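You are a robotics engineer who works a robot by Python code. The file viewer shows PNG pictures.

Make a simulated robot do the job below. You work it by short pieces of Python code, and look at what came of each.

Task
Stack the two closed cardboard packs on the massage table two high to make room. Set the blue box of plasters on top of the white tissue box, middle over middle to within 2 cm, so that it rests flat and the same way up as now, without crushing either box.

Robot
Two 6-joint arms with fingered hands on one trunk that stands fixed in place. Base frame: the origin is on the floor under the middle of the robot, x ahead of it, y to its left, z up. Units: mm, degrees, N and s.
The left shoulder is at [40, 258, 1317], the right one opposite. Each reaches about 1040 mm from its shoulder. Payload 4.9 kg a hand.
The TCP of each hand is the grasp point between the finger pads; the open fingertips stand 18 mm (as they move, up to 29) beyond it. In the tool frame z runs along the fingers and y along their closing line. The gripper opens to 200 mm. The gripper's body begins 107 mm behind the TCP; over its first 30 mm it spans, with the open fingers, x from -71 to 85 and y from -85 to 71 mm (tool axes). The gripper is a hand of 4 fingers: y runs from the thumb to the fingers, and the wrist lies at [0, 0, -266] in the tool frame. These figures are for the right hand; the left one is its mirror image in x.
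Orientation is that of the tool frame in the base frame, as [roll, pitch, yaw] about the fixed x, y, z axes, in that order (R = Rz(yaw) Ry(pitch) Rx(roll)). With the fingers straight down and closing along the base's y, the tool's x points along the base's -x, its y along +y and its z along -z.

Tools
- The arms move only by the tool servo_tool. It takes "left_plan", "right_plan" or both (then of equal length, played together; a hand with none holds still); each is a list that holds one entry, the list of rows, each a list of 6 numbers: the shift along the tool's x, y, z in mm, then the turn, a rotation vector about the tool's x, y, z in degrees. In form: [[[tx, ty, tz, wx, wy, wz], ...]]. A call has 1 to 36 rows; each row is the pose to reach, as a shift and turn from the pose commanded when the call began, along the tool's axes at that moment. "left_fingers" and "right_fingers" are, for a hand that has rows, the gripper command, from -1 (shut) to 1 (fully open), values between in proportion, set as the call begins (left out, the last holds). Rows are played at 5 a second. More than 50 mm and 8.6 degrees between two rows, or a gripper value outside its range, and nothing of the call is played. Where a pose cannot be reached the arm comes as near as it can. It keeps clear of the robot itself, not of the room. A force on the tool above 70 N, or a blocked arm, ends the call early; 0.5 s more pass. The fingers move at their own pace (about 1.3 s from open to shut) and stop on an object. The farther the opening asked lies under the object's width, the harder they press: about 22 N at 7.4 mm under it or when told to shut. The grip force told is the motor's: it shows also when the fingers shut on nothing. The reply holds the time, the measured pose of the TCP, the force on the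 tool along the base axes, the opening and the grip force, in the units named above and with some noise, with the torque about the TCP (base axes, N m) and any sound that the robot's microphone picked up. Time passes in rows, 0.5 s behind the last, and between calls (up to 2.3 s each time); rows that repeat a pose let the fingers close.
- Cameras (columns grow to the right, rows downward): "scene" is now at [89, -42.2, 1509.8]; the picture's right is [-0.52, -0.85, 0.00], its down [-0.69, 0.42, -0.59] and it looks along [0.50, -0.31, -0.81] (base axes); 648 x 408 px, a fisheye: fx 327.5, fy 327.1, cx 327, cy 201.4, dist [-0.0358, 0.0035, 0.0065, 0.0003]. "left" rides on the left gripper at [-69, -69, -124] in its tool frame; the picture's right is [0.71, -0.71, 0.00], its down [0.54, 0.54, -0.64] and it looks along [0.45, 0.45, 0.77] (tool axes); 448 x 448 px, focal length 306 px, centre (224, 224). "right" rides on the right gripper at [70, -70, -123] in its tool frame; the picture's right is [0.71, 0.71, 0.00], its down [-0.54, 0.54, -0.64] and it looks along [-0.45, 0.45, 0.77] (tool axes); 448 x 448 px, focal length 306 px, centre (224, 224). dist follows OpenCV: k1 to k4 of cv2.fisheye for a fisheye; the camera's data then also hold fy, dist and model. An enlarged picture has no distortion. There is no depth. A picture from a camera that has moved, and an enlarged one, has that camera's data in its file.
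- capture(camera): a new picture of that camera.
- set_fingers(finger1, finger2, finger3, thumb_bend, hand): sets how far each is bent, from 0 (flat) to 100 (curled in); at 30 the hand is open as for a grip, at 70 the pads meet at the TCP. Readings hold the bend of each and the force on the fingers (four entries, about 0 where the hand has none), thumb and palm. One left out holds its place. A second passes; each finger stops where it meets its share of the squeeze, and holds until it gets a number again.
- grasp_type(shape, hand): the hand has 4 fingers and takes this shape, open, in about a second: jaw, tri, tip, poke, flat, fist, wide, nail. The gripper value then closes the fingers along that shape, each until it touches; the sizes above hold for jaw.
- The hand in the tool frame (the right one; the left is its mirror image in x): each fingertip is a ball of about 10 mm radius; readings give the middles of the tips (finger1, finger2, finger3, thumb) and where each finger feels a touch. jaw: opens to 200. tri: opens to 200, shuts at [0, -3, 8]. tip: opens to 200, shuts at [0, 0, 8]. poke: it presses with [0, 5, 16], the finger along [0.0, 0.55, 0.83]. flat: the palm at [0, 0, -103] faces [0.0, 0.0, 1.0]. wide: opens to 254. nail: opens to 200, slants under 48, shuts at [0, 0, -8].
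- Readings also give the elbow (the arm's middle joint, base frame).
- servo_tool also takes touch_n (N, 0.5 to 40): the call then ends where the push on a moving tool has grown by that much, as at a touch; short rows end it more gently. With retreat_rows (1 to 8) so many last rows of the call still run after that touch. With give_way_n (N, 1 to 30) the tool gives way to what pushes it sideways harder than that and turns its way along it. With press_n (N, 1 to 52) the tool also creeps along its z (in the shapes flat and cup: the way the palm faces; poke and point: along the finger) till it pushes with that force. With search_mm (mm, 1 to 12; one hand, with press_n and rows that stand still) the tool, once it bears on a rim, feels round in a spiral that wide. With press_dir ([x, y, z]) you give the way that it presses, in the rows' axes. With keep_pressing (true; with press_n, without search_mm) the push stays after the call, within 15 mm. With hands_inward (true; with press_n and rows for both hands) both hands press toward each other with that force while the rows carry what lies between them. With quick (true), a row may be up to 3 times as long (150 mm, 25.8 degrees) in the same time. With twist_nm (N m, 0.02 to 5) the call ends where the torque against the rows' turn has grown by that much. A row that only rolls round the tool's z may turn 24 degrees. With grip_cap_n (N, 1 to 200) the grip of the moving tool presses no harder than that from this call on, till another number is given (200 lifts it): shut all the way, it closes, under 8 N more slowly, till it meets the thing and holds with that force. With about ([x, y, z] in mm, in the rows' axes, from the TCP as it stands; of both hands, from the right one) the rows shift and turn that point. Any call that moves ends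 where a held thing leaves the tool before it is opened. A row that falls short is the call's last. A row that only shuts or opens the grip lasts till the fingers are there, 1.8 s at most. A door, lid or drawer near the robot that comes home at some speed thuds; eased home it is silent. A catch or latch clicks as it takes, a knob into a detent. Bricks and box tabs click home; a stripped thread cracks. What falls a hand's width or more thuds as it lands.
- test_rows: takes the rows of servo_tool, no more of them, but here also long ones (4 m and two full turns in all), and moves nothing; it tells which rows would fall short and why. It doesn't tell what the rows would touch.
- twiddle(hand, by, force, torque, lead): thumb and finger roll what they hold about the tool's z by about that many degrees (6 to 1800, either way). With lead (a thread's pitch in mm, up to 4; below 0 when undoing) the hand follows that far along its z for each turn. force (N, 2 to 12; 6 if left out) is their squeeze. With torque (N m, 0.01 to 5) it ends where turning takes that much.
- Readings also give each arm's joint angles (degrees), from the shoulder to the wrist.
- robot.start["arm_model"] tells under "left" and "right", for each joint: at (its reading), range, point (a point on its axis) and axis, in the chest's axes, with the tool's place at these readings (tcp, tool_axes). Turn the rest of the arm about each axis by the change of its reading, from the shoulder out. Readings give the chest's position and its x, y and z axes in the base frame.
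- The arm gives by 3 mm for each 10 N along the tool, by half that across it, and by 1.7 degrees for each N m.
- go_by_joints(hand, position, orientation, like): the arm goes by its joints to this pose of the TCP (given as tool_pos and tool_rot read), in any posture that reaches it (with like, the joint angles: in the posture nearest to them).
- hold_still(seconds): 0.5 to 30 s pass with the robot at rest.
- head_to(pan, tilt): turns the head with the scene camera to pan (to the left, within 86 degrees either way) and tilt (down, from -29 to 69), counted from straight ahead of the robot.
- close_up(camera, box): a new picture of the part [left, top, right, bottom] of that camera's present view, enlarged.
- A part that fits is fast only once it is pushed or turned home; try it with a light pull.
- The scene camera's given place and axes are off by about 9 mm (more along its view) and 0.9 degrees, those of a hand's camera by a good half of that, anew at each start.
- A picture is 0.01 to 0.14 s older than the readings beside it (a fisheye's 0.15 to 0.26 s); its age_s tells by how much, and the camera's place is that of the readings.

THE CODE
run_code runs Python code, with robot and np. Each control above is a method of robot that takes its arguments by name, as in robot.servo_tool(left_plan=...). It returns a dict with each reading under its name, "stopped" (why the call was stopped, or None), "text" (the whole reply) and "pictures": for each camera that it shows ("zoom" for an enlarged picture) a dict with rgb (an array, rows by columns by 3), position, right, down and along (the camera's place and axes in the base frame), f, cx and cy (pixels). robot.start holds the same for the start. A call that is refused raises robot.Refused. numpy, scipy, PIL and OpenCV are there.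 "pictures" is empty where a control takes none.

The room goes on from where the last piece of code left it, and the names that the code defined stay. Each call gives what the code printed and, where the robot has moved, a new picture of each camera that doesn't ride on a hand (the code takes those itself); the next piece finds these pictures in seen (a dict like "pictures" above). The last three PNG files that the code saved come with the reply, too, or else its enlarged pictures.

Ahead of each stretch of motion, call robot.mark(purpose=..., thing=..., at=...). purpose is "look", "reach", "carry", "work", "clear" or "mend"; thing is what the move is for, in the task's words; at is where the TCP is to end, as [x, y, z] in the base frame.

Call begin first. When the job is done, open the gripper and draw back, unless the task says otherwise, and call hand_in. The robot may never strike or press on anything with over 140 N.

Request:
begin()

```text
The code runs in /workdir/runs/start0.
t: 0.0
left_tool_pos: [734.9, 258.7, 893.1]
left_tool_rot: [-179.9, 0.0, 180.0]
left_wrist_force: [0.9, 0.0, -0.4]
left_moment: [-0.01, 0.02, 0.0]
left_grip_width: 199.9
left_grip_force: 0.2
left_shape: jaw
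left_bend: [30.0, 30.0, 30.0, 30.0]
left_finger forces: [0.0, 0.1, 0.1, 0.0, 0.0, 0.0]
left_fingertips: [[-109.9, 0.0, 8.3], [0.9, 110.3, 8.0], [110.1, 0.8, 8.2], [-0.1, -110.3, 9.0]]
left_joint angles: [48.7, 0.0, 0.0, 55.2, 47.6, -130.9, 137.6]
left_elbow: [344.5, 258.8, 1094.2]
right_tool_pos: [486.7, -554.3, 1071.8]
right_tool_rot: [180.0, 0.0, 158.0]
right_wrist_force: [-0.6, 0.6, 0.2]
right_moment: [0.02, 0.02, -0.01]
right_grip_width: 199.8
right_grip_force: 0.1
right_shape: jaw
right_bend: [30.0, 30.0, 30.0, 30.0]
right_finger forces: [0.1, 0.1, 0.1, 0.1, 0.0, 0.0]
right_fingertips: [[109.2, -0.1, 7.5], [-0.2, 109.4, 7.7], [-108.3, -0.2, 7.6], [-0.1, -109.3, 7.3]]
right_joint angles: [-13.8, 113.1, 0.0, 102.1, -94.8, 85.2, 99.0]
right_elbow: [109.4, -601.4, 1452.4]
chest position: [-0.4, -1.1, 1316.9]
chest axes: [[1.0, 0.0, 0.0], [0.0, 1.0, 0.0], [0.0, 0.0, 1.0]]
head pan, tilt: [-31.5, 53.8]
at 0 s; pictures: scene
```

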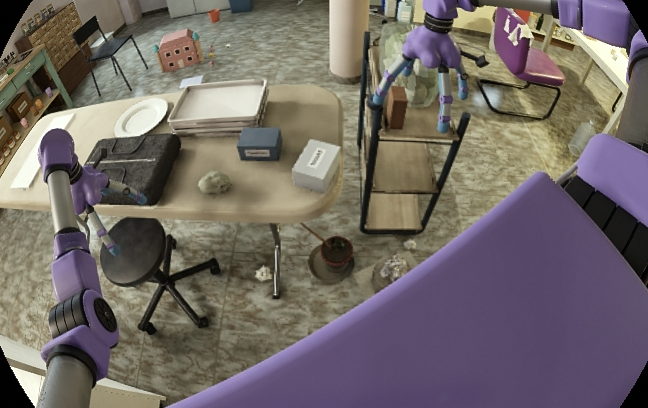

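```python
print(robot.start.keys())
print(robot.start['arm_model'])
p=robot.start['pictures']['scene']
print({k:v for k,v in p.items() if k!='rgb'})
from PIL import Image
def save(r,name,key=None):
    P=r['pictures']; k=key or list(P.keys())[0]
    Image.fromarray(P[k]['rgb']).save(name); return P[k]
z1=save(robot.close_up(camera='scene',box=[220,105,360,205]),'z1.png')
print({k:v for k,v in z1.items() if k!='rgb'}, z1['rgb'].shape)
r1=save(robot.capture(camera='right'),'r1.png')
l1=save(robot.capture(camera='left'),'l1.png')
print({k:v for k,v in r1.items() if k!='rgb'})
print({k:v for k,v in l1.items() if k!='rgb'})
```

```text
dict_keys(['stopped', 'text', 't', 'left_tool_pos', 'left_tool_rot', 'left_wrist_force', 'left_moment', 'left_grip_width', 'left_grip_force', 'left_shape', 'left_bend', 'left_finger forces', 'left_fingertips', 'left_joint angles', 'left_elbow', 'right_tool_pos', 'right_tool_rot', 'right_wrist_force', 'right_moment', 'right_grip_width', 'right_grip_force', 'right_shape', 'right_bend', 'right_finger forces', 'right_fingertips', 'right_joint angles', 'right_elbow', 'chest position', 'chest axes', 'head pan, tilt', 'pictures', 'arm_model'])
{'left': {'at': [48.71, -0.01, 0.0, 55.22, 47.57, -130.9, 137.59], 'range': [[-66.0, 170.0], [-23.0, 147.0], [0.0, 0.0], [2.0, 144.0], [-164.0, 164.0], [-164.0, 164.0], [-172.0, 172.0]], 'point': [[40.0, 181.6, 0.0], [40.0, 258.1, 0.0], [124.1, 258.1, -73.9], [342.0, 258.0, -221.6], [473.5, 258.0, -222.7], [736.0, 258.0, -157.6], [736.0, 258.0, -212.6]], 'axis': [[0.0, -1.0, 0.0], [0.6598, 0.0, 0.7514], [0.0, 0.0, 0.0], [-0.0002, -1.0, 0.0001], [-0.9706, 0.0001, -0.2409], [-0.6395, -0.5841, 0.4999], [-0.0001, -0.0003, 1.0]], 'slides': [False, False, False, False, False, False, False], 'tcp': [736.1, 258.0, -423.3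], 'tool_axes': [[-1.0, 0.0001, -0.0001], [0.0001, 1.0, 0.0003], [0.0001, 0.0003, -1.0]]}, 'right': {'at': [-13.75, 113.13, 0.0, 102.1, -94.8, 85.23, 99.04], 'range': [[-66.0, 170.0], [-23.0, 147.0], [0.0, 0.0], [2.0, 144.0], [-164.0, 164.0], [-164.0, 164.0], [-172.0, 172.0]], 'point': [[40.0, -181.7, 0.0], [40.0, -258.1, 0.0], [50.5, -361.1, 42.7], [106.7, -601.3, 134.6], [234.8, -606.2, 105.4], [486.4, -554.0, 20.9], [486.4, -554.0, -34.1]], 'axis': [[0.0, -1.0, 0.0], [-0.9713, 0.0, 0.2377], [0.0, 0.0, 0.0], [0.2186, 0.3929, 0.8932], [0.9302, 0.1928, -0.3124], [0.1949, 0.8439, -0.4999], [0.0, 0.0003, -1.0]], 'slides': [False, False, False, False, False, False, False], 'tcp': [486.4, -553.9, -244.8], 'tool_axes': [[-0.9269, 0.3753, 0.0001], [0.3753, 0.9269, 0.0003], [0.0, 0.0003, -1.0]]}}
{'position': array([  89. ,  -42.2, 1509.8]), 'right': array([-0.522, -0.853,  0.   ]), 'down': array([-0.6884,  0.4213, -0.5904]), 'along': array([ 0.5036, -0.3082, -0.8071]), 'f': 327.5, 'cx': 327.0, 'cy': 201.4, 'fy': 327.1, 'dist': array([-0.0358,  0.0035,  0.0065,  0.0003]), 'model': 'fisheye', 'age_s': 0.234}
{'position': array([  89. ,  -42.2, 1509.8]), 'right': array([-0.522, -0.853,  0.   ]), 'down': array([-0.6884,  0.4213, -0.5904]), 'along': array([ 0.5036, -0.3082, -0.8071]), 'f': 1417.8, 'cx': 499.6, 'cy': 540.8, 'age_s': 0.234} (648, 648, 3)
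{'position': array([ 395.7, -591.7, 1195.3]), 'right': array([-3.901e-01,  9.208e-01,  9.000e-04]), 'down': array([0.705 , 0.2982, 0.6434]), 'along': array([ 0.5922,  0.2516, -0.7654]), 'f': 305.6, 'cx': 224.0, 'cy': 224.0, 'age_s': 0.128}
{'position': array([ 806.4,  190.9, 1015.7]), 'right': array([-0.708 , -0.7062, -0.0017]), 'down': array([-0.5414,  0.5412,  0.6434]), 'along': array([-0.4535,  0.4565, -0.7654]), 'f': 305.6, 'cx': 224.0, 'cy': 224.0, 'age_s': 0.112}
at 0 s; pictures: z1.png, r1.png, l1.png
```

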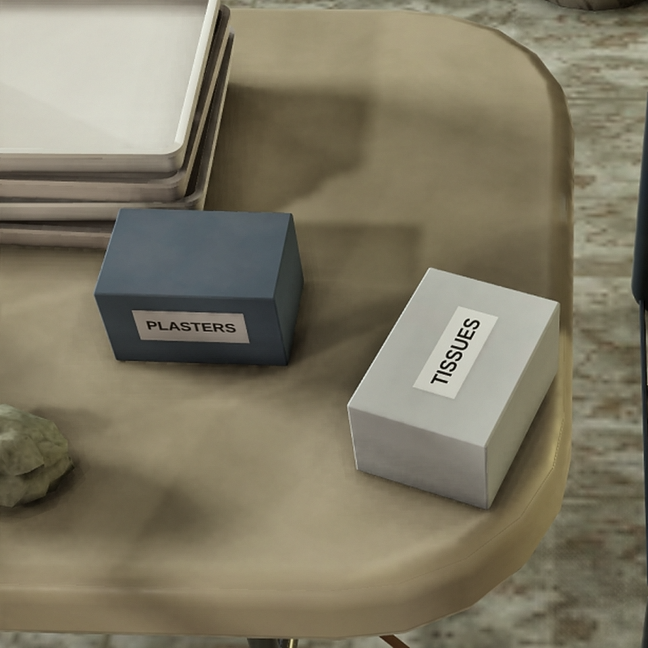

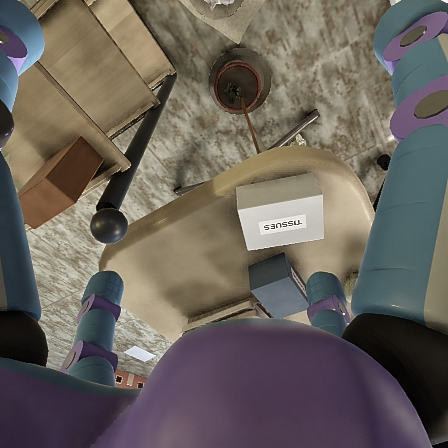

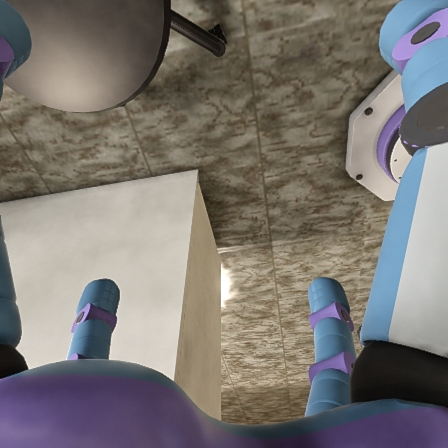

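```python
z2=save(robot.close_up(camera='right',box=[215,160,365,330]),'z2.png')
print({k:v for k,v in z2.items() if k!='rgb'}, z2['rgb'].shape)
z3=save(robot.close_up(camera='scene',box=[225,112,295,172]),'z3.png')
print({k:v for k,v in z3.items() if k!='rgb'}, z3['rgb'].shape)
z4=save(robot.close_up(camera='scene',box=[280,130,350,200]),'z4.png')
print({k:v for k,v in z4.items() if k!='rgb'}, z4['rgb'].shape)
```

```text
{'position': array([ 395.7, -591.7, 1195.3]), 'right': array([-3.901e-01,  9.208e-01,  9.000e-04]), 'down': array([0.705 , 0.2982, 0.6434]), 'along': array([ 0.5922,  0.2516, -0.7654]), 'f': 805.4, 'cx': 50.1, 'cy': 168.7, 'age_s': 0.128} (448, 448, 3)
{'position': array([  89. ,  -42.2, 1509.8]), 'right': array([-0.522, -0.853,  0.   ]), 'down': array([-0.6884,  0.4213, -0.5904]), 'along': array([ 0.5036, -0.3082, -0.8071]), 'f': 2417.3, 'cx': 844.9, 'cy': 786.1, 'age_s': 0.234} (648, 648, 3)
{'position': array([  89. ,  -42.2, 1509.8]), 'right': array([-0.522, -0.853,  0.   ]), 'down': array([-0.6884,  0.4213, -0.5904]), 'along': array([ 0.5036, -0.3082, -0.8071]), 'f': 2417.3, 'cx': 415.6, 'cy': 599.8, 'age_s': 0.234} (648, 648, 3)
at 0 s; pictures: z2.png, z3.png, z4.png
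```

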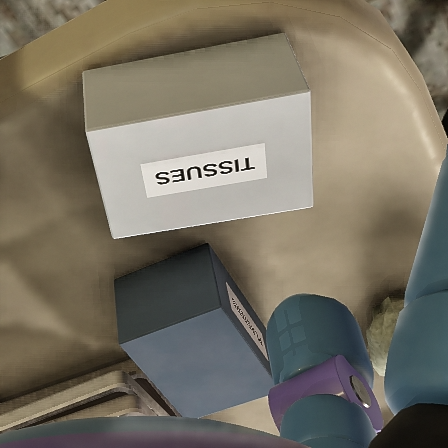

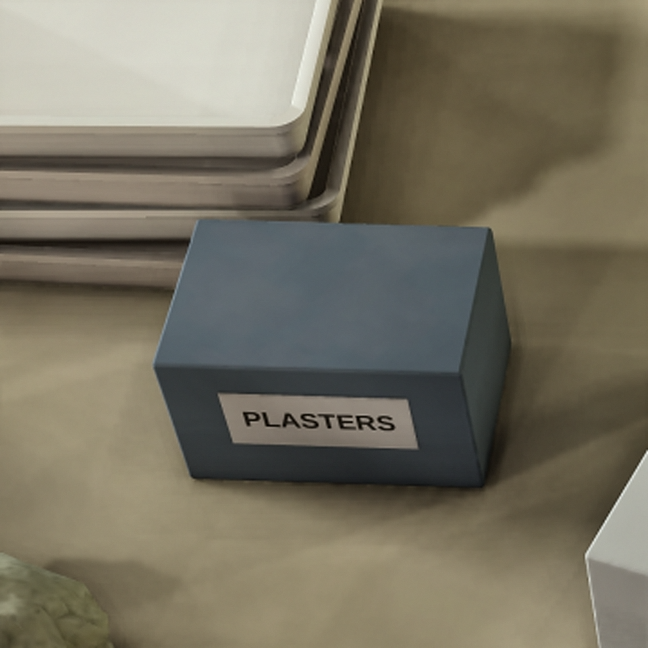

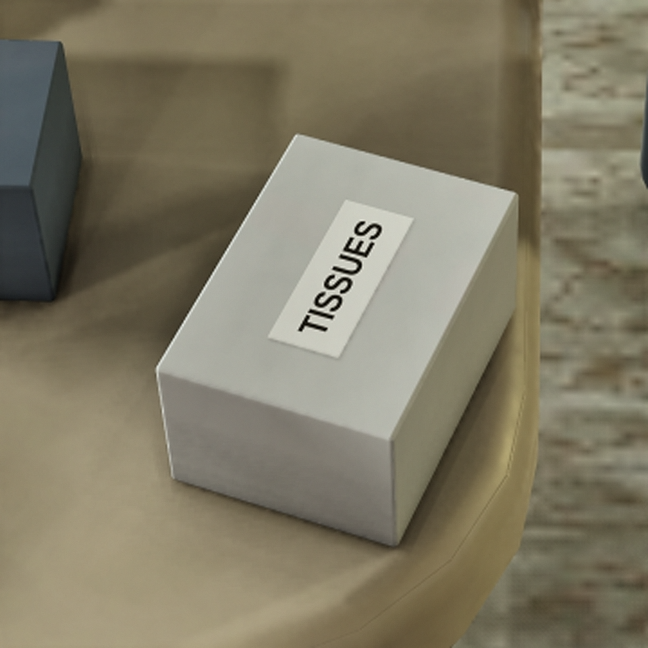

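```python
def ray(c,u,v):
    d=c['along']+c['right']*(u-c['cx'])/c['f']+c['down']*(v-c['cy'])/c['f']
    return np.array(c['position'],float),d/np.linalg.norm(d)
def tri(*rs):
    A=np.zeros((3,3));b=np.zeros(3)
    for o,d in rs:
        M=np.eye(3)-np.outer(d,d);A+=M;b+=M@o
    x=np.linalg.solve(A,b)
    return x,[np.linalg.norm(np.cross(x-o,d)) for o,d in rs]
def onz(c,u,v,z):
    o,d=ray(c,u,v);return o+d*(z-o[2])/d[2]
def proj(c,P):
    d=np.array(P)-c['position'];return np.array([c['cx']+c['f']*(d@c['right'])/(d@c['along']),c['cy']+c['f']*(d@c['down'])/(d@c['along'])])
np.set_printoptions(precision=1,suppress=True)
T4={'A':(298,135),'B':(517,193),'C':(391,439),'D':(157,370),'Db':(173,478),'Cb':(396,546),'Bb':(516,312)}
T2={'B':(86,131),'C':(310,92),'D':(312,207),'A':(113,238),'Bb':(83,71),'Cb':(286,33)}
B3={'E':(198,220),'F':(491,228),'G':(461,374),'H':(154,365),'Hb':(192,477),'Gb':(484,487),'Fb':(511,345)}
B2={'G':(220,310),'F':(121,345),'Gb':(208,243),'Fb':(115,279)}
for k in T2: print(k,*tri(ray(z4,*T4[k]),ray(z2,*T2[k])))
for k in B2: print(k,*tri(ray(z3,*B3[k]),ray(z2,*B2[k])))
```

```text
B [ 671.1 -452.5  806.7] [np.float64(8.930585438489887), np.float64(8.930585438489839)]
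C [ 590.9 -342.7  804.9] [np.float64(6.093928229196724), np.float64(6.093928229196619)]
D [ 671.3 -284.3  800.5] [np.float64(6.167078425787731), np.float64(6.167078425787733)]
A [ 752.3 -394.8  801.7] [np.float64(8.667242946650212), np.float64(8.66724294665047)]
Bb [ 668.8 -452.7  740.3] [np.float64(7.3598848730368855), np.float64(7.359884873037097)]
Cb [ 589.  -343.5  740.4] [np.float64(5.994056443382813), np.float64(5.994056443382791)]
G [ 787.9 -286.6  800. ] [np.float64(5.900376480369449), np.float64(5.9003764803693945)]
F [ 858.6 -336.3  800.2] [np.float64(8.132602871857479), np.float64(8.13260287185734)]
Gb [ 784.6 -287.6  733.6] [np.float64(6.984720541716688), np.float64(6.984720541716842)]
Fb [ 857.2 -337.4  731.9] [np.float64(8.39828699600597), np.float64(8.39828699600606)]
at 0 s; pictures: none, as the robot has not moved
```

```python
from scipy.optimize import least_squares
from scipy.spatial.transform import Rotation as Rot
def adj(c,e):
    # e: offset in camera axes (mm), rotation in camera axes (deg)
    M=np.array([c['right'],c['down'],c['along']],float).T
    U,_,Vt=np.linalg.svd(M);M=U@Vt
    M2=M@Rot.from_rotvec(np.radians(e[3:])).as_matrix()
    d=dict(c);d['position']=np.array(c['position'])+M@e[:3];d['right'],d['down'],d['along']=M2.T
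    return d
def corners(b,zt,names):
    x,y,yaw,L,W,H=b
    u=np.array([np.cos(np.radians(yaw)),np.sin(np.radians(yaw)),0]);v=np.array([-u[1],u[0],0])
    out={}
    for n,(su,sv) in names.items():
        p=np.array([x,y,zt])+u*su*L/2+v*sv*W/2
        out[n+'b']=p;out[n]=p+[0,0,H]
    return out
NT={'A':(1,1),'B':(1,-1),'C':(-1,-1),'D':(-1,1)}
NB={'E':(1,1),'F':(-1,1),'G':(-1,-1),'H':(1,-1)}
def unpack(x): return x[0],x[1:7],x[7:13],x[13:19],x[19:25]
obs=[('s',z4,T4),('s',z3,B3),('r',z2,T2),('r',z2,B2)]
def allc(x):
    zt,bt,bb,es,er=unpack(x)
    C=corners(bt,zt,NT)
    Cb=corners(bb,zt,{'E':(1,-1),'F':(-1,-1),'G':(-1,1),'H':(1,1)})
    C.update(Cb);return C
def res(x):
    zt,bt,bb,es,er=unpack(x);C=allc(x);r=[]
    for t,c,o in obs:
        cc=adj(c,es if t=='s' else er)
        for k,uv in o.items(): r+=list((proj(cc,C[k])-uv)/(2.0 if t=='s' else 1.2))
    r+=list(es/np.array([5,5,8,.55,.55,.55]))+list(er/np.array([3,3,4,.3,.3,.3]))
    return np.array(r)
x0=np.r_[737,671,-368,-54,137,100,65,850,-270,55,105,86,68,np.zeros(12)]
s=least_squares(res,x0);print(s.x,s.cost);print(res(s.x))
cov=np.linalg.inv(s.jac.T@s.jac);print(np.sqrt(np.diag(cov)))
for k,v in allc(s.x).items():print(k,v)
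X=s.x
```

```text
[ 722.7  672.9 -365.   -54.1  138.6   98.6   68.9  860.6 -256.5   54.5
  129.2   87.6   69.9    1.     2.7    1.7   -0.7   -0.2    1.1   -0.3
    1.    -0.3   -0.1   -0.1   -0.3] 10.989973832163672
[ 0.3  0.3  0.6  1.4  0.   0.2  0.2 -0.7  0.6  0.  -0.6  0.7 -0.6 -1.4
 -0.1  0.3 -0.2  0.3 -0.1 -0.8 -0.3 -1.   0.4  0.4 -0.2  0.1 -0.1  0.3
  0.1  0.2  0.1 -0.4  0.6  0.5 -0.1  0.7  0.   0.  -0.7 -0.   0.8 -1.5
 -0.7 -0.  -0.3 -0.   0.1  0.6  0.2  0.5  0.2 -1.3 -0.4  2.  -0.1  0.3
 -0.1 -0.5 -0.3 -0.9]
[7.6 5.5 3.8 0.3 1.7 1.3 1.2 7.7 4.9 0.4 1.8 1.3 1.1 4.2 4.2 7.  0.2 0.3
 0.3 3.  2.8 3.7 0.2 0.3 0.2]
Ab [ 753.5 -392.2  722.7]
A [ 753.5 -392.2  791.6]
Bb [ 673.6 -450.1  722.7]
B [ 673.6 -450.1  791.6]
Cb [ 592.3 -337.8  722.7]
C [ 592.3 -337.8  791.6]
Db [ 672.2 -280.   722.7]
D [ 672.2 -280.   791.6]
Eb [ 933.7 -229.3  722.7]
E [ 933.7 -229.3  792.6]
Fb [ 858.7 -334.5  722.7]
F [ 858.7 -334.5  792.6]
Gb [ 787.4 -283.7  722.7]
G [ 787.4 -283.7  792.6]
Hb [ 862.4 -178.5  722.7]
H [ 862.4 -178.5  792.6]
at 0 s; pictures: none, as the robot has not moved
```

```python
es=X[13:19];er=X[19:25]
z3a=adj(z3,es);z1a=adj(z1,es);z2a=adj(z2,er);r1a=adj(r1,er)
cb=np.array([860.6,-256.5]);ub=np.array([np.cos(np.radians(54.5)),np.sin(np.radians(54.5))]);vb=np.array([ub[1],-ub[0]])
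def loc(P): return np.array([(P[:2]-cb)@ub,(P[:2]-cb)@vb,P[2]])
for uv in [(150,287),(0,280)]:
    print(uv,loc(onz(z3a,*uv,723)))
for uv,zs in [((150,260),[735,740,745]),((150,215),[750,760,770]),((335,205),[750,760,770]),((150,175),[770,780,790]),((150,128),[790,800,810]),((300,122),[790,800,810])]:
    print(uv,[loc(onz(z3a,*uv,z)) for z in zs])
z5=save(robot.close_up(camera='scene',box=[150,60,300,180]),'z5.png')
z6=save(robot.close_up(camera='scene',box=[320,0,520,200]),'z6.png')
z7=save(robot.close_up(camera='right',box=[160,240,320,360]),'z7.png')
```

```text
(150, 287) [110.5  74.9 723. ]
(0, 280) [182.6  76.6 723. ]
(150, 260) [array([108.6,  80.2, 735. ]), array([106.1,  74.8, 740. ]), array([103.7,  69.4, 745. ])]
(150, 215) [array([108. ,  94.1, 750. ]), array([102.9,  82.9, 760. ]), array([ 97.9,  71.7, 770. ])]
(335, 205) [array([ 22.9, 104.5, 750. ]), array([ 19. ,  93.1, 760. ]), array([ 15. ,  81.8, 770. ])]
(150, 175) [array([104. ,  98.6, 770. ]), array([ 98.8,  87. , 780. ]), array([ 93.7,  75.5, 790. ])]
(150, 128) [array([100.9, 107.2, 790. ]), array([ 95.6,  95.2, 800. ]), array([ 90.4,  83.2, 810. ])]
(300, 122) [array([ 33.2, 114. , 790. ]), array([ 28.9, 101.9, 800. ]), array([ 24.6,  89.8, 810. ])]
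at 0 s; pictures: z5.png, z6.png, z7.png
```

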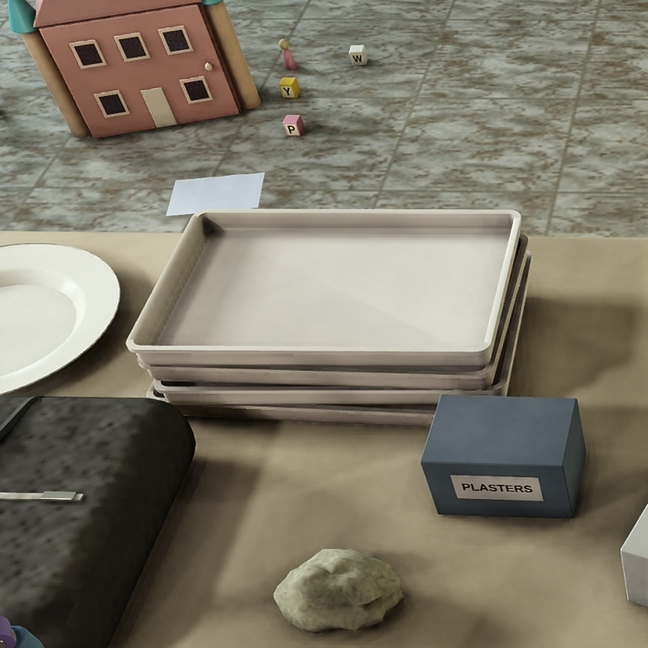

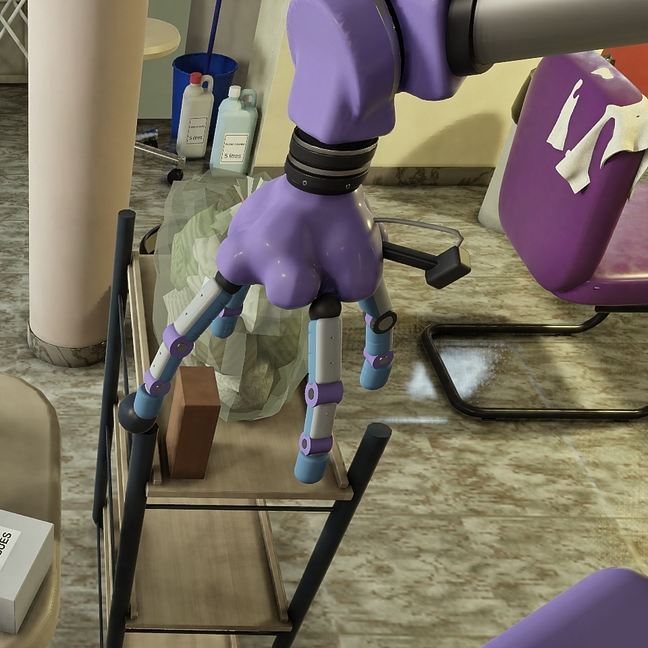

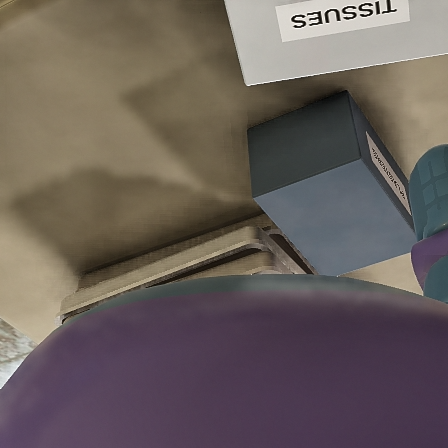

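```python
z8=save(robot.close_up(camera='scene',box=[360,25,490,140]),'z8.png')
z9=save(robot.close_up(camera='scene',box=[50,150,170,270]),'z9.png')
AM=robot.start['arm_model']['right'];CH=np.array([0,0,1317.])
def fk(q):
    R=np.eye(3);t=np.zeros(3);pts=[]
    for i in range(7):
        a=np.array(AM['axis'][i]);p=np.array(AM['point'][i])
        pts.append(R@p+t+CH)
        if np.linalg.norm(a)<.5: continue
        Ri=Rot.from_rotvec(a/np.linalg.norm(a)*np.radians(q[i]-AM['at'][i])).as_matrix()
        t=t+R@(p-Ri@p);R=R@Ri
    return R@np.array(AM['tcp'])+t+CH,R@np.array(AM['tool_axes']).T,pts
lo=np.array([r[0] for r in AM['range']])-1e-3;hi=np.array([r[1] for r in AM['range']])+1e-3
def ik(P,R,q0):
    def f(q):
        p,r,_=fk(q);return np.r_[p-P,Rot.from_matrix(r@R.T).as_rotvec()*300,(q-q0)*1e-3]
    s=least_squares(f,np.clip(q0,lo+1e-4,hi-1e-4),bounds=(lo,hi));return s.x,np.linalg.norm(s.fun[:6])
q0=np.array(AM['at']);print(fk(q0))
def Rrpy(a): return Rot.from_euler('xyz',a,degrees=True).as_matrix()
P0=np.array(robot.start['right_tool_pos']);R0=Rrpy(robot.start['right_tool_rot'])
def row(Pc,Rc,P,R): return list(Rc.T@(P-Pc))+list(np.degrees(Rot.from_matrix(Rc.T@R).as_rotvec()))
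def lean(yaw,tilt,az=0):
    ax=np.array([np.sin(np.radians(az)),-np.cos(np.radians(az)),0])
    return Rot.from_rotvec(ax*np.radians(tilt)).as_matrix()@Rrpy([180,0,yaw])
for P,t in [((861,-256,775),0),((850,-256,780),20),((845,-256,780),20),((825,-256,785),14),((815,-256,785),12),((810,-256,785),12),((805,-256,785),12)]:
    R=lean(144.5,t);P=np.array(P,float)
    w=P-265.7*R[:,2]
    print(P,t,np.linalg.norm(w-[40,-258,1317]),ik(P,R,q0))
    print('   ',robot.test_rows(right_plan=[[row(P0,R0,P,R)]])['text'])
```

```text
(array([ 486.4, -553.9, 1072.2]), array([[-0.9,  0.4,  0. ],
       [ 0.4,  0.9,  0. ],
       [ 0. ,  0. , -1. ]]), [array([  40. , -181.7, 1317. ]), array([  40. , -258.1, 1317. ]), array([  50.5, -361.1, 1359.7]), array([ 106.7, -601.3, 1451.6]), array([ 234.8, -606.2, 1422.4]), array([ 486.4, -554. , 1337.9]), array([ 486.4, -554. , 1282.9])])
[ 861. -256.  775.] 0 866.2486305905481 (array([-62.1, 147. ,   0. ,  95.7, -73.3, -12.9, 172. ]), np.float64(323.0696659852492))
    right hand would fall short: row 1 (row 1: joint 2 at its end (1 is at the shoulder); short by 417.0 mm and 10.0 degrees; no clear posture reaches the last pose from here)
right fingertips at the last pose, as now bent (base frame): [[772.0, -192.0, 767.0], [924.0, -167.0, 767.0], [950.0, -319.0, 767.0], [797.0, -345.0, 767.0]]
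[ 850. -256.  780.] 20 774.4030048453938 (array([-64.5, 147. ,  -0. ,  92.8, -69.7, -21.8, 172. ]), np.float64(269.9756772629852))
    right hand would fall short: row 1 (row 1: joint 2 at its end (1 is at the shoulder); short by 382.0 mm and 16.0 degrees; another posture of the arm reaches the last pose)
right fingertips at the last pose, as now bent (base frame): [[769.0, -192.0, 742.0], [912.0, -167.0, 794.0], [936.0, -319.0, 803.0], [793.0, -345.0, 751.0]]
[ 845. -256.  780.] 20 769.7621460129039 (array([-64.4, 147. ,   0. ,  93. , -69.8, -21.6, 172. ]), np.float64(266.74820545399155))
    right hand would fall short: row 1 (row 1: joint 2 at its end (1 is at the shoulder); short by 378.0 mm and 16.0 degrees; another posture of the arm reaches the last pose)
right fingertips at the last pose, as now bent (base frame): [[764.0, -192.0, 742.0], [907.0, -167.0, 794.0], [931.0, -319.0, 803.0], [788.0, -345.0, 751.0]]
[ 825. -256.  785.] 14 771.1191567681249 (array([-62.7, 147. ,  -0. ,  95.5, -71.4, -17.5, 172. ]), np.float64(263.8533369093353))
    right hand would fall short: row 1 (row 1: joint 2 at its end (1 is at the shoulder); short by 370.0 mm and 13.0 degrees; another posture of the arm reaches the last pose)
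right fingertips at the last pose, as now bent (base frame): [[741.0, -192.0, 756.0], [888.0, -167.0, 793.0], [913.0, -319.0, 799.0], [765.0, -345.0, 762.0]]
[ 815. -256.  785.] 12 769.4784967600704 (array([-62.3, 147. ,   0. ,  96.4, -71.9, -16.1, 172. ]), np.float64(261.689017574917))
    right hand would fall short: row 1 (row 1: joint 2 at its end (1 is at the shoulder); short by 366.0 mm and 12.0 degrees; another posture of the arm reaches the last pose)
right fingertips at the last pose, as now bent (base frame): [[730.0, -192.0, 759.0], [879.0, -167.0, 791.0], [903.0, -319.0, 796.0], [754.0, -345.0, 764.0]]
[ 810. -256.  785.] 12 764.8036207672139 (array([-62.3, 147. ,   0. ,  96.7, -71.9, -15.9, 172. ]), np.float64(258.522905727393))
    right hand would fall short: row 1 (row 1: joint 2 at its end (1 is at the shoulder); short by 361.0 mm and 12.0 degrees; another posture of the arm reaches the last pose)
right fingertips at the last pose, as now bent (base frame): [[725.0, -192.0, 759.0], [874.0, -167.0, 791.0], [898.0, -319.0, 796.0], [749.0, -345.0, 764.0]]
[ 805. -256.  785.] 12 760.1328829232052 (array([-62.2, 147. ,   0. ,  96.9, -72. , -15.7, 172. ]), np.float64(255.37128502602067))
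    right hand would fall short: row 1 (row 1: joint 2 at its end (1 is at the shoulder); short by 358.0 mm and 12.0 degrees; another posture of the arm reaches the last pose)
right fingertips at the last pose, as now bent (base frame): [[720.0, -192.0, 759.0], [869.0, -167.0, 791.0], [893.0, -319.0, 796.0], [744.0, -345.0, 764.0]]
at 0 s; pictures: scene, z8.png, z9.png
```

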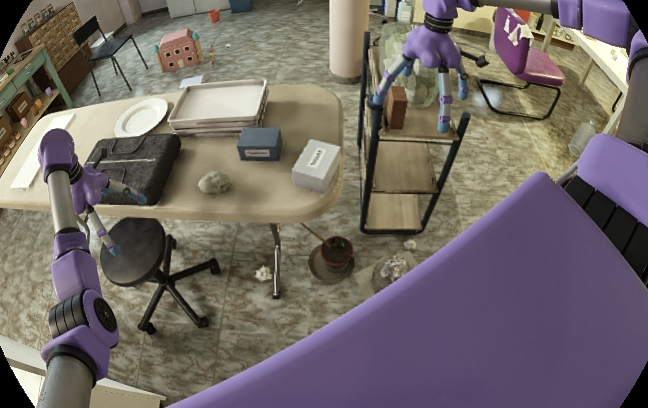

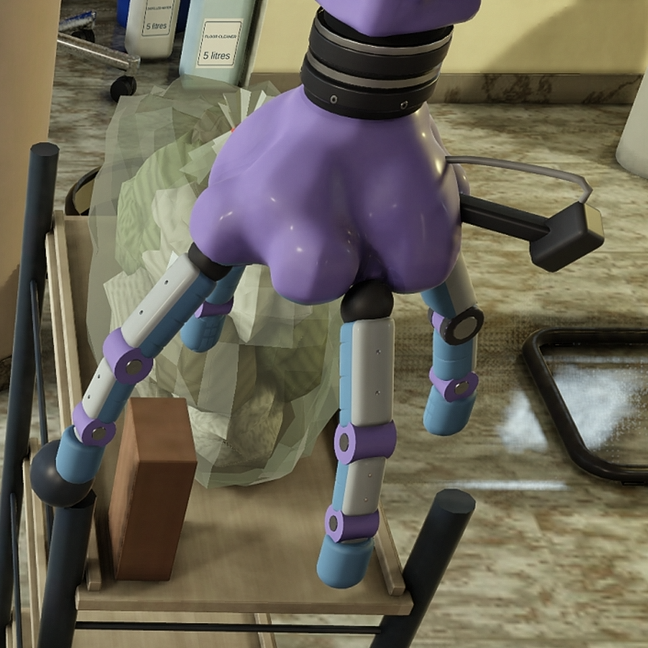

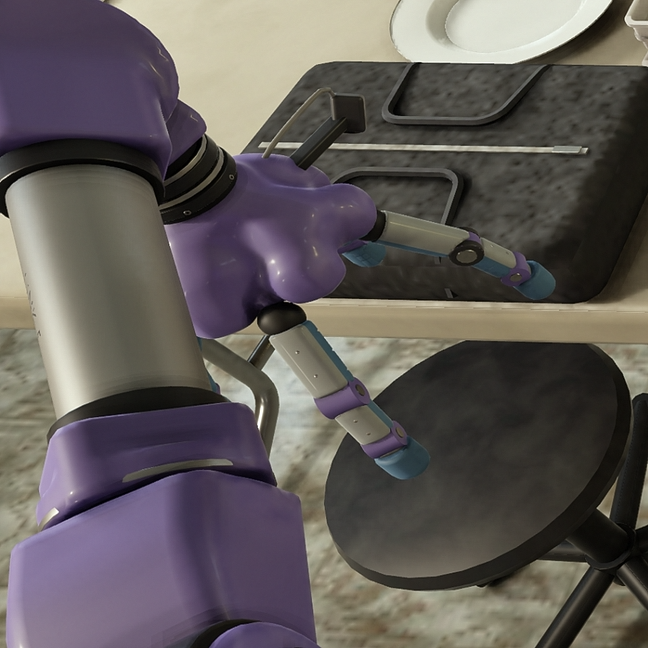

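```python
rng=np.random.default_rng(0)
def allik(P,R,n=40):
    S=[]
    for i in range(n):
        q,e=ik(P,R,rng.uniform(lo,hi))
        if e<1 and not any(np.abs(q-s).max()<2 for s in S): S.append(q)
    return S
for yaw in (144.5,54.5,234.5,-35.5):
    R=lean(yaw,14);P=np.array([800,-256,900.])
    print('yaw',yaw)
    for q in allik(P,R): print('  ',q)
print('start',allik(P0,R0))
z8a=adj(z8,es)
print('ball',tri(ray(z8a,62,473),ray(r1a,109,226)))
for z in (850,900,950,1000): print(z,onz(z8a,455,501,z),onz(z8a,44,149,z),onz(z8a,72,500,z))
for t in robot.start['right_fingertips']: print(proj(z8a,P0+R0@np.array(t)),proj(r1a,P0+R0@np.array(t)))
```

```text
yaw 144.5
   [ 48.6  -0.2  -0.   55.2 144.7 109.2  90.5]
   [  48.6   -0.2    0.    55.2   35.  -109.2  -19.2]
yaw 54.5
   [  48.6   -0.2   -0.    55.2   35.  -109.2   70.8]
yaw 234.5
   [  48.6   -0.2   -0.    55.2   35.  -109.2 -109.3]
   [ 48.6  -0.2  -0.   55.2 144.7 109.2   0.5]
yaw -35.5
   [ 48.6  -0.2   0.   55.2 144.7 109.2 -89.5]
   [  48.6   -0.2   -0.    55.2   35.  -109.2  160.8]
start [array([-13.9, 113.2,  -0. , 102. , -94.7,  85.1,  99. ]), array([-13.9, 113.2,   0. , 102. , 134.6, -85.1, -31.7]), array([  19.2,   66.8,   -0. ,  102. ,  132.9, -149.9,    5.8])]
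ball (array([ 744.8, -635.1,  844. ]), [np.float64(1.202421463584657), np.float64(1.2024214635846813)])
850 [ 535.7 -876.1  850. ] [1203.7 -958.4  850. ] [ 708.  -615.9  850. ]
900 [ 501.6 -812.6  900. ] [1118.8 -888.6  900. ] [ 660.7 -572.3  900. ]
950 [ 467.5 -749.2  950. ] [1033.8 -818.9  950. ] [ 613.5 -528.6  950. ]
1000 [ 433.4 -685.7 1000. ] [ 948.8 -749.2 1000. ] [ 566.3 -485.  1000. ]
[339.8 566. ] [429.9  38.4]
[ 81.7 464.2] [333.2 294. ]
[203.4 336.6] [113.  292.3]
[443.3 417.6] [15.4 37.5]
at 0 s; pictures: none, as the robot has not moved
```

```python
def onplane(c,u,v,p,n):
    o,d=ray(c,u,v);return o+d*((p-o)@n)/(d@n)
for uv,off in [((208,262),0),((131,366),12),((97,433),11),((80,463),0)]:
    print(R0.T@(onplane(z8a,*uv,P0+off*R0[:,0],R0[:,0])-P0))
for uv,off in [((367,302),0),((345,443),12),((335,523),11),((340,565),0)]:
    print(R0.T@(onplane(z8a,*uv,P0+off*R0[:,1],R0[:,1])-P0))
z5a=adj(z5,es);z7a=adj(z7,er)
print('stone',[onz(z5a,*uv,740) for uv in [(275,598),(402,595),(340,555),(330,628)]])
print('tray corner',[ (loc(tri(ray(z3a,*a),ray(z7a,*b))[0]),tri(ray(z3a,*a),ray(z7a,*b))[1]) for a,b in [((333,207),(258,240)),((297,172),(268,268))]])
for yaw in (54.5,144.5):
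  for P in ([700,-280,1000.],[760,-256,950.],[650,-330,1050.]):
    R=lean(yaw,14);P=np.array(P)
    for q in allik(P,R,15):
        L=[fk(q0+(q-q0)*t) for t in np.linspace(0,1,21)]
        pp=np.array([l[0] for l in L]);d=(P-P0)/np.linalg.norm(P-P0)
        dev=np.linalg.norm(np.cross(pp-P0,d),axis=1)
        print(yaw,P,q,'dev',dev.max().round(),'zmin',pp[:,2].min().round(),pp[dev.argmax()])
```

```text
[  -0.    58.6 -104.9]
[ 12.   94.9 -59.8]
[ 11.  107.5 -20.4]
[ -0.  110.6   6.6]
[  55.6   -0.  -108.6]
[ 94.7  12.  -59.7]
[108.   11.  -21.6]
[109.2  -0.    6.8]
stone [array([831. , -13.9, 740. ]), array([ 773.1, -109.7,  740. ]), array([847.4, -80.1, 740. ]), array([772.7, -43.2, 740. ])]
tray corner [(array([ 15.9,  81.2, 768.7]), [np.float64(0.4707135892115787), np.float64(0.4707135892115276)]), (array([ 27.9,  79.8, 789.6]), [np.float64(0.5418886585282763), np.float64(0.5418886585281314)])]
54.5 [ 700. -280. 1000.] [  38.5    3.    -0.    88.3   63.4 -148.3   95.8] dev 346.0 zmin 980.0 [ 746.5 -639.5 1288.8]
54.5 [ 700. -280. 1000.] [ 38.5   3.    0.   88.3 122.6 148.3 155. ] dev 399.0 zmin 991.0 [ 418.5 -482.7 1463.8]
54.5 [ 760. -256.  950.] [  43.6   -0.2    0.    71.4   44.3 -126.    80. ] dev 359.0 zmin 937.0 [ 758.3 -707.6 1250.8]
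54.5 [ 760. -256.  950.] [ 43.6  -0.2   0.   71.3 135.3 126.  171.1] dev 377.0 zmin 940.0 [ 474.3 -533.6 1462.8]
144.5 [ 700. -280. 1000.] [ 38.5   3.   -0.   88.3 122.6 148.3  65. ] dev 399.0 zmin 991.0 [ 418.5 -482.7 1463.8]
144.5 [ 700. -280. 1000.] [  38.5    3.    -0.    88.3   63.4 -148.3    5.8] dev 346.0 zmin 980.0 [ 746.5 -639.5 1288.8]
144.5 [ 760. -256.  950.] [  43.6   -0.2    0.    71.3   44.3 -126.   -10. ] dev 359.0 zmin 937.0 [ 758.3 -707.6 1250.8]
144.5 [ 760. -256.  950.] [ 43.6  -0.2  -0.   71.3 135.3 126.   81.1] dev 377.0 zmin 940.0 [ 474.3 -533.6 1462.8]
at 0 s; pictures: none, as the robot has not moved
```

```python
Rg=lean(54.5,16);Pp=np.array([805,-256,965.])
qs=[q for q in allik(Pp,Rg,20) if q[5]<0];print(qs)
rpy=Rot.from_matrix(Rg).as_euler('xyz',degrees=True);print(rpy)
robot.mark(purpose='reach',thing='blue box of plasters',at=Pp.tolist())
try:
    r=robot.go_by_joints(hand='right',position=Pp.tolist(),orientation=rpy.tolist(),like=qs[0].tolist())
    print(r['text'])
    h1=save(robot.capture(camera='right'),'h1.png')
except robot.Refused as e: print('refused',e)
```

```text
[array([  50.7,   -0.2,   -0. ,   60.8,   39.2, -117.3,   75. ])]
[166.9  -9.2  55.6]
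t: 10.2
left_tool_pos: [734.9, 258.7, 893.1]
left_tool_rot: [-179.9, 0.0, 180.0]
left_wrist_force: [0.9, 0.1, 0.5]
left_moment: [0.0, 0.01, 0.04]
left_grip_width: 200.0
left_grip_force: 0.1
left_shape: jaw
left_bend: [30.0, 30.0, 30.0, 30.0]
left_finger forces: [0.0, 0.0, 0.0, 0.0, 0.0, 0.0]
left_fingertips: [[-109.9, 0.0, 8.3], [0.9, 110.3, 8.0], [110.1, 0.8, 8.2], [-0.1, -110.3, 9.0]]
left_joint angles: [48.7, 0.0, 0.0, 55.2, 47.6, -130.9, 137.6]
left_elbow: [344.5, 258.8, 1094.2]
right_tool_pos: [806.5, -256.5, 965.1]
right_tool_rot: [166.9, -9.1, 55.5]
right_wrist_force: [-0.4, -0.1, -0.1]
right_moment: [-0.06, 0.02, 0.02]
right_grip_width: 199.8
right_grip_force: 0.0
right_shape: jaw
right_bend: [30.0, 30.0, 30.0, 30.0]
right_finger forces: [0.1, 0.0, 0.0, 0.0, 0.0, 0.0]
right_fingertips: [[109.2, -0.1, 7.5], [-0.2, 109.4, 7.7], [-108.3, -0.2, 7.6], [-0.1, -109.3, 7.3]]
right_joint angles: [50.7, -0.3, 0.0, 60.7, 39.0, -117.3, 75.0]
right_elbow: [350.0, -255.1, 1104.2]
chest position: [-0.5, -1.0, 1316.9]
chest axes: [[1.0, 0.0, 0.0001], [0.0, 1.0, 0.0], [-0.0001, 0.0, 1.0]]
head pan, tilt: [-31.5, 53.8]
at 10 s; pictures: scene, h1.png
```

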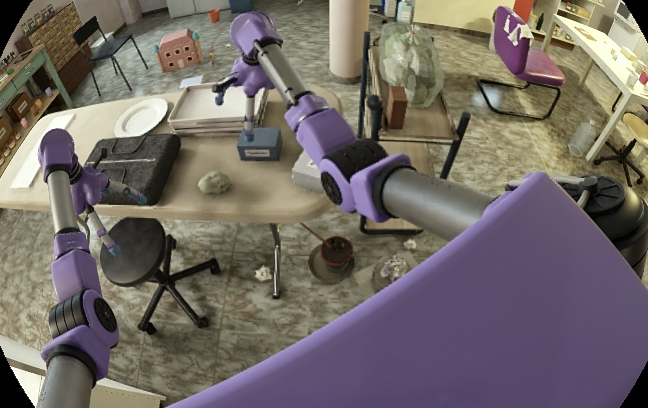

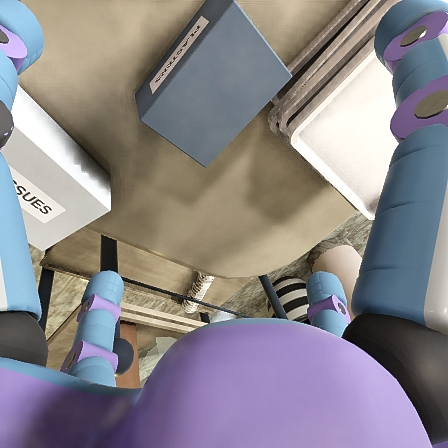

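```python
h2=save(robot.close_up(camera='right',box=[125,0,305,180]),'h2.png')
h3=save(robot.close_up(camera='right',box=[0,80,180,260]),'h3.png')
s2=save(robot.close_up(camera='scene',box=[200,70,300,170]),'s2.png')
for c in (h2,h3):
    ca=adj(c,er)
    print({k:proj(ca,v).round(1).tolist() for k,v in allc(X).items()})
Pc=np.array(r['right_tool_pos']);Rc=Rrpy(r['right_tool_rot'])
for t in r['right_fingertips']: print(proj(adj(s2,es),Pc+Rc@np.array(t)))
print({k:proj(adj(s2,es),v).round(1).tolist() for k,v in allc(X).items() if k[0] in 'EFGH'})
```

```text
{'Ab': [-12.0, 449.6], 'A': [-7.8, 532.3], 'Bb': [-161.8, 540.6], 'B': [-177.6, 632.6], 'Cb': [-426.9, 342.6], 'C': [-496.6, 432.1], 'Db': [-240.0, 215.0], 'D': [-277.5, 284.4], 'Eb': [379.6, 150.9], 'E': [447.9, 199.8], 'Fb': [195.1, 354.7], 'F': [228.7, 426.4], 'Gb': [55.6, 245.9], 'G': [72.0, 312.6], 'Hb': [253.3, -11.0], 'H': [311.7, 16.6]}
{'Ab': [299.1, 250.5], 'A': [303.3, 333.2], 'Bb': [149.3, 341.5], 'B': [133.5, 433.5], 'Cb': [-115.8, 143.5], 'C': [-185.5, 233.0], 'Db': [71.1, 15.9], 'D': [33.6, 85.3], 'Eb': [690.7, -48.2], 'E': [759.0, 0.7], 'Fb': [506.2, 155.6], 'F': [539.8, 227.3], 'Gb': [366.7, 46.8], 'G': [383.1, 113.5], 'Hb': [564.4, -210.1], 'H': [622.8, -182.5]}
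[157.6 229.2]
[423.6  88.5]
[613.5 294.8]
[352.1 453.4]
{'Eb': [338.8, 487.0], 'E': [312.6, 399.9], 'Fb': [546.2, 493.2], 'F': [531.0, 405.9], 'Gb': [525.9, 598.9], 'G': [508.7, 513.2], 'Hb': [308.8, 591.9], 'H': [279.5, 506.2]}
at 10 s; pictures: h2.png, h3.png, s2.png
```

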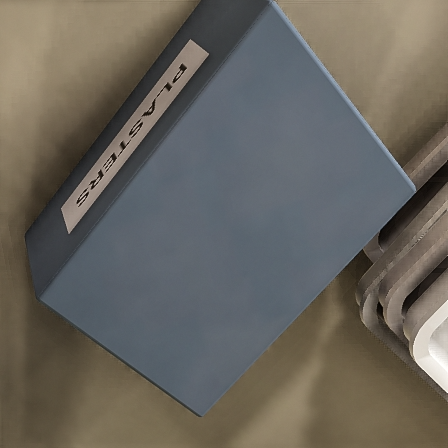

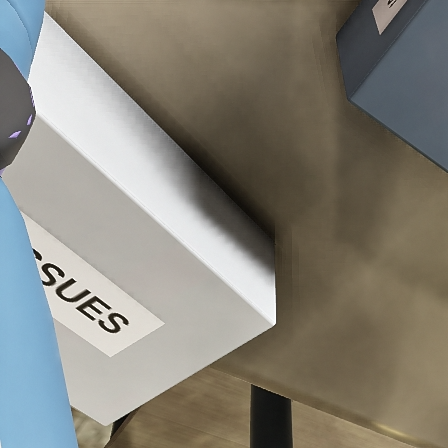

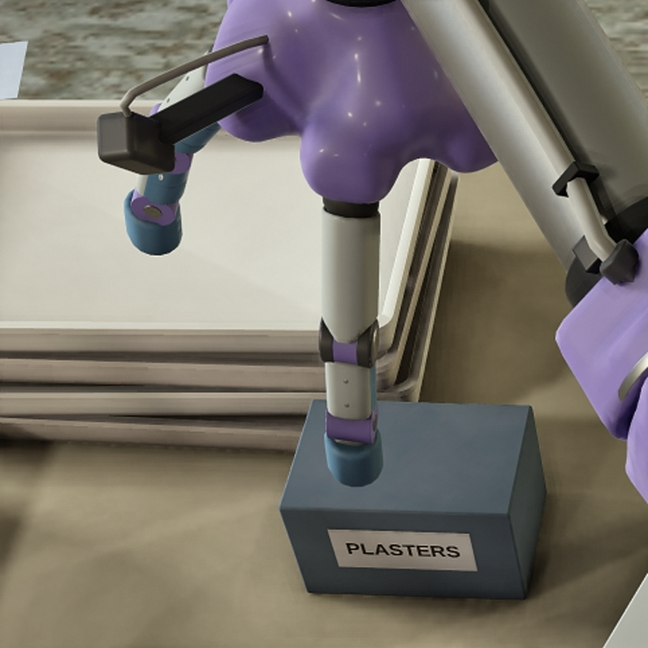

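```python
h4=save(robot.close_up(camera='right',box=[65,250,145,330]),'h4.png')
h5=save(robot.close_up(camera='right',box=[288,250,368,330]),'h5.png')
h6=save(robot.close_up(camera='right',box=[245,50,345,150]),'h6.png')
tips=[Pc+Rc@np.array(t) for t in r['right_fingertips']]
print(proj(h4,tips[2]),proj(h5,tips[1]),h4['f'], h4['f']*10/np.linalg.norm(tips[2]-h4['position']))
print(h4['position'],Rc.T@(h4['position']-Pc))
```

```text
[287.6 271.9] [261.1 274.6] 1711.5 73.15818510723115
[ 755.4 -155.9 1078.8] [  71.3  -73.  -123.5]
at 10 s; pictures: h4.png, h5.png, h6.png
```

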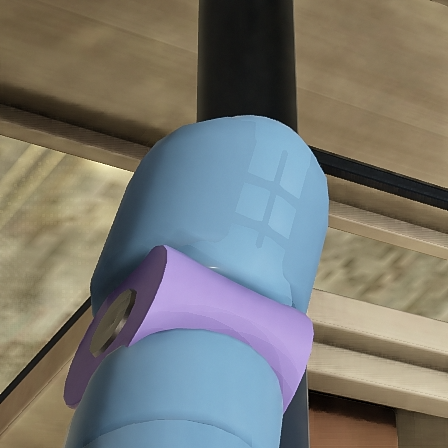

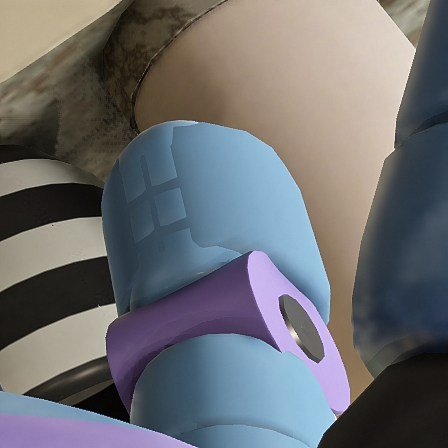

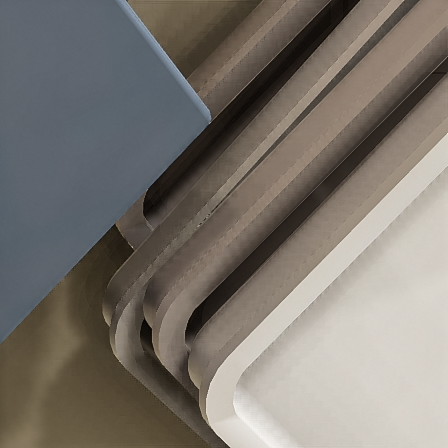

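```python
c=robot.capture(camera='right');print(c.keys());print(c['text'])
h1b=c['pictures']['right']
for h in (h1,h2,h3,h4,h5,h6,h1b): print(h['position'],np.round(h['along'],4).tolist(),np.round(h['right'],4).tolist())
print(np.round(Rc.T@h1['along'],4).tolist(),np.round(R0.T@r1['along'],4).tolist())
print(np.round(Rc.T@h1['right'],4).tolist(),np.round(R0.T@r1['right'],4).tolist())
print(Rc.T@(h1['position']-Pc),R0.T@(r1['position']-P0))
print(np.abs(h1b['rgb'].astype(int)-h1['rgb']).mean())
t=robot.test_rows(right_plan=[[[0,0,0,0,0,0]]]);print(t['text'])
print(tips)
```

```text
dict_keys(['stopped', 'text', 'taken', 'pictures'])
taken
[ 755.4 -155.9 1078.8] [0.3127, -0.6352, -0.7063] [0.9482, 0.1645, 0.2718]
[ 755.4 -155.9 1078.8] [0.3127, -0.6352, -0.7063] [0.9482, 0.1645, 0.2718]
[ 755.4 -155.9 1078.8] [0.3127, -0.6352, -0.7063] [0.9482, 0.1645, 0.2718]
[ 755.4 -155.9 1078.8] [0.3127, -0.6352, -0.7063] [0.9482, 0.1645, 0.2718]
[ 755.4 -155.9 1078.8] [0.3127, -0.6352, -0.7063] [0.9482, 0.1645, 0.2718]
[ 755.4 -155.9 1078.8] [0.3127, -0.6352, -0.7063] [0.9482, 0.1645, 0.2718]
[ 755.4 -155.9 1078.8] [0.3127, -0.6352, -0.7063] [0.9482, 0.1645, 0.2718]
[-0.4537, 0.4558, 0.7659] [-0.4548, 0.4551, 0.7654]
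[0.7072, 0.7071, -0.0018] [0.7066, 0.7076, -0.0009]
[  71.3  -73.  -123.5] [  70.4  -68.8 -123.5]
16.599572836947278
every row is in reach
right fingertips at the last pose, as now bent (base frame): [[868.0, -167.0, 975.0], [893.0, -320.0, 982.0], [746.0, -345.0, 940.0], [721.0, -192.0, 933.0]]
[array([ 869.6, -167.6,  975.1]), array([ 894.1, -320.3,  982.1]), array([ 747.9, -344.5,  940.6]), array([ 722.9, -193.1,  933.6])]
at 10 s; pictures: scene
```

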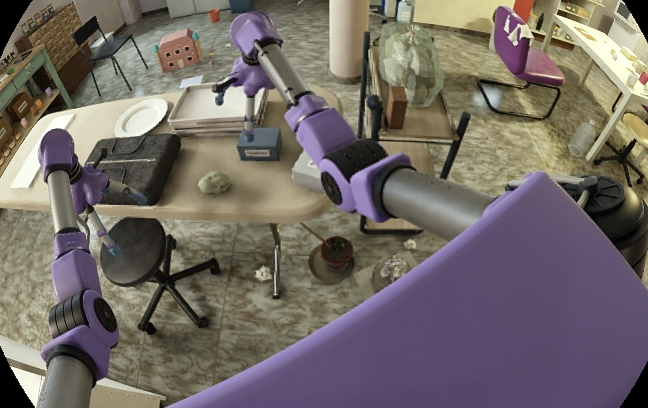

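```python
H2={'E':(416,188),'F':(203,417),'G':(40,299),'Gb':(26,234),'H':(273,0)}
H3={'A':(276,324),'Ab':(275,233),'B':(108,426),'Gb':(336,36),'G':(350,99)}
tips0=[P0+R0@np.array(t) for t in robot.start['right_fingertips']]
obs=[('s',z4,T4),('s',z3,B3),('r',z2,T2),('r',z2,B2),('r',h2,H2),('r',h3,H3)]
tipobs=[('s',z8,0,tips0[0],(340,565),3),('s',z8,0,tips0[1],(79,463),3),('s',z8,0,tips0[2],(201,333),3),('s',z8,0,tips0[3],(445,416),3),
 ('s',s2,1,tips[0],(154,230),4),('s',s2,1,tips[3],(355,461),4),
 ('r',h4,1,tips[2],(232,213),12),('r',h5,1,tips[1],(199,216),12),('r',r1,0,tips0[2],(106.4,288),2.2),('r',r1,0,tips0[1],(323.5,288.6),2.2)]
def res(x):
    zt,bt,bb,es,er=unpack(x);C=allc(x);r=[];dp=x[25:].reshape(-1,3)
    for t,c,o in obs:
        cc=adj(c,es if t=='s' else er)
        for k,uv in o.items(): r+=list((proj(cc,C[k])-uv)/(2.0 if t=='s' else 1.5))
    for t,c,i,P,uv,sg in tipobs:
        r+=list((proj(adj(c,es if t=='s' else er),P+dp[i])-uv)/sg)
    r+=list(es/np.array([5,5,8,.55,.55,.55]))+list(er/np.array([3,3,4,.35,.35,.35]))+list(dp.ravel()/2)
    return np.array(r)
s=least_squares(res,np.r_[X[:25],np.zeros(6)]);print(s.x,s.cost);print(res(s.x))
cov=np.linalg.inv(s.jac.T@s.jac);print(np.sqrt(np.diag(cov)))
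X=s.x;es=X[13:19];er=X[19:25]
for k,v in allc(X).items():print(k,v)
```

```text
[ 727.4  667.8 -359.3  -53.6  137.1   97.8   69.3  852.4 -252.    54.8
  127.1   86.8   69.8    1.     0.7    4.4   -1.    -0.3    1.     5.9
    5.2   -2.9    0.1    0.1   -0.5    1.6    2.    -0.9   -1.3    2.1
   -1.6] 39.84073652236935
[-1.1 -0.3 -0.2  0.5  0.3  0.1 -0.3 -0.5  0.3  0.9 -0.2  1.2 -1.2 -1.5
  0.4  0.  -0.4 -0.1 -0.1 -0.7  0.4 -0.6  1.2  1.   0.   0.5 -0.1  0.2
  0.5  0.5 -0.6 -0.5  0.5  0.2  0.8  0.8  0.4  0.2 -1.4 -0.2  0.5 -1.9
 -0.5 -0.6 -0.4 -0.6  0.1 -0.   1.2 -0.1 -0.6 -0.5 -0.9 -0.   0.7 -0.1
  0.2 -0.2  0.1 -0.9  0.3  4.5 -1.5 -0.5  1.4 -0.8 -0.2  0.6 -0.   0.1
  0.7 -0.2  1.1  0.3 -0.1 -0.   0.9 -0.4 -0.6 -1.6 -0.  -0.6 -0.5  0.2
  0.4 -0.1 -0.3  0.6  0.2  0.1  0.6 -1.7 -0.6  1.8  2.   1.7 -0.7  0.4
  0.2 -1.3  0.8  1.  -0.4 -0.7  1.  -0.8]
[2.4 0.7 0.8 0.2 0.7 0.6 0.8 1.2 1.  0.2 0.7 0.6 0.7 3.2 2.9 3.5 0.2 0.2
 0.2 1.5 1.5 1.7 0.2 0.2 0.2 1.4 1.1 1.5 1.2 1.3 1.5]
Ab [ 747.9 -385.4  727.4]
A [ 747.9 -385.4  796.7]
Bb [ 669.2 -443.5  727.4]
B [ 669.2 -443.5  796.7]
Cb [ 587.8 -333.2  727.4]
C [ 587.8 -333.2  796.7]
Db [ 666.4 -275.1  727.4]
D [ 666.4 -275.1  796.7]
Eb [ 924.5 -225.1  727.4]
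E [ 924.5 -225.1  797.2]
Fb [ 851.3 -329.   727.4]
F [ 851.3 -329.   797.2]
Gb [ 780.3 -278.9  727.4]
G [ 780.3 -278.9  797.2]
Hb [ 853.6 -175.1  727.4]
H [ 853.6 -175.1  797.2]
at 10 s; pictures: none, as the robot has not moved
```

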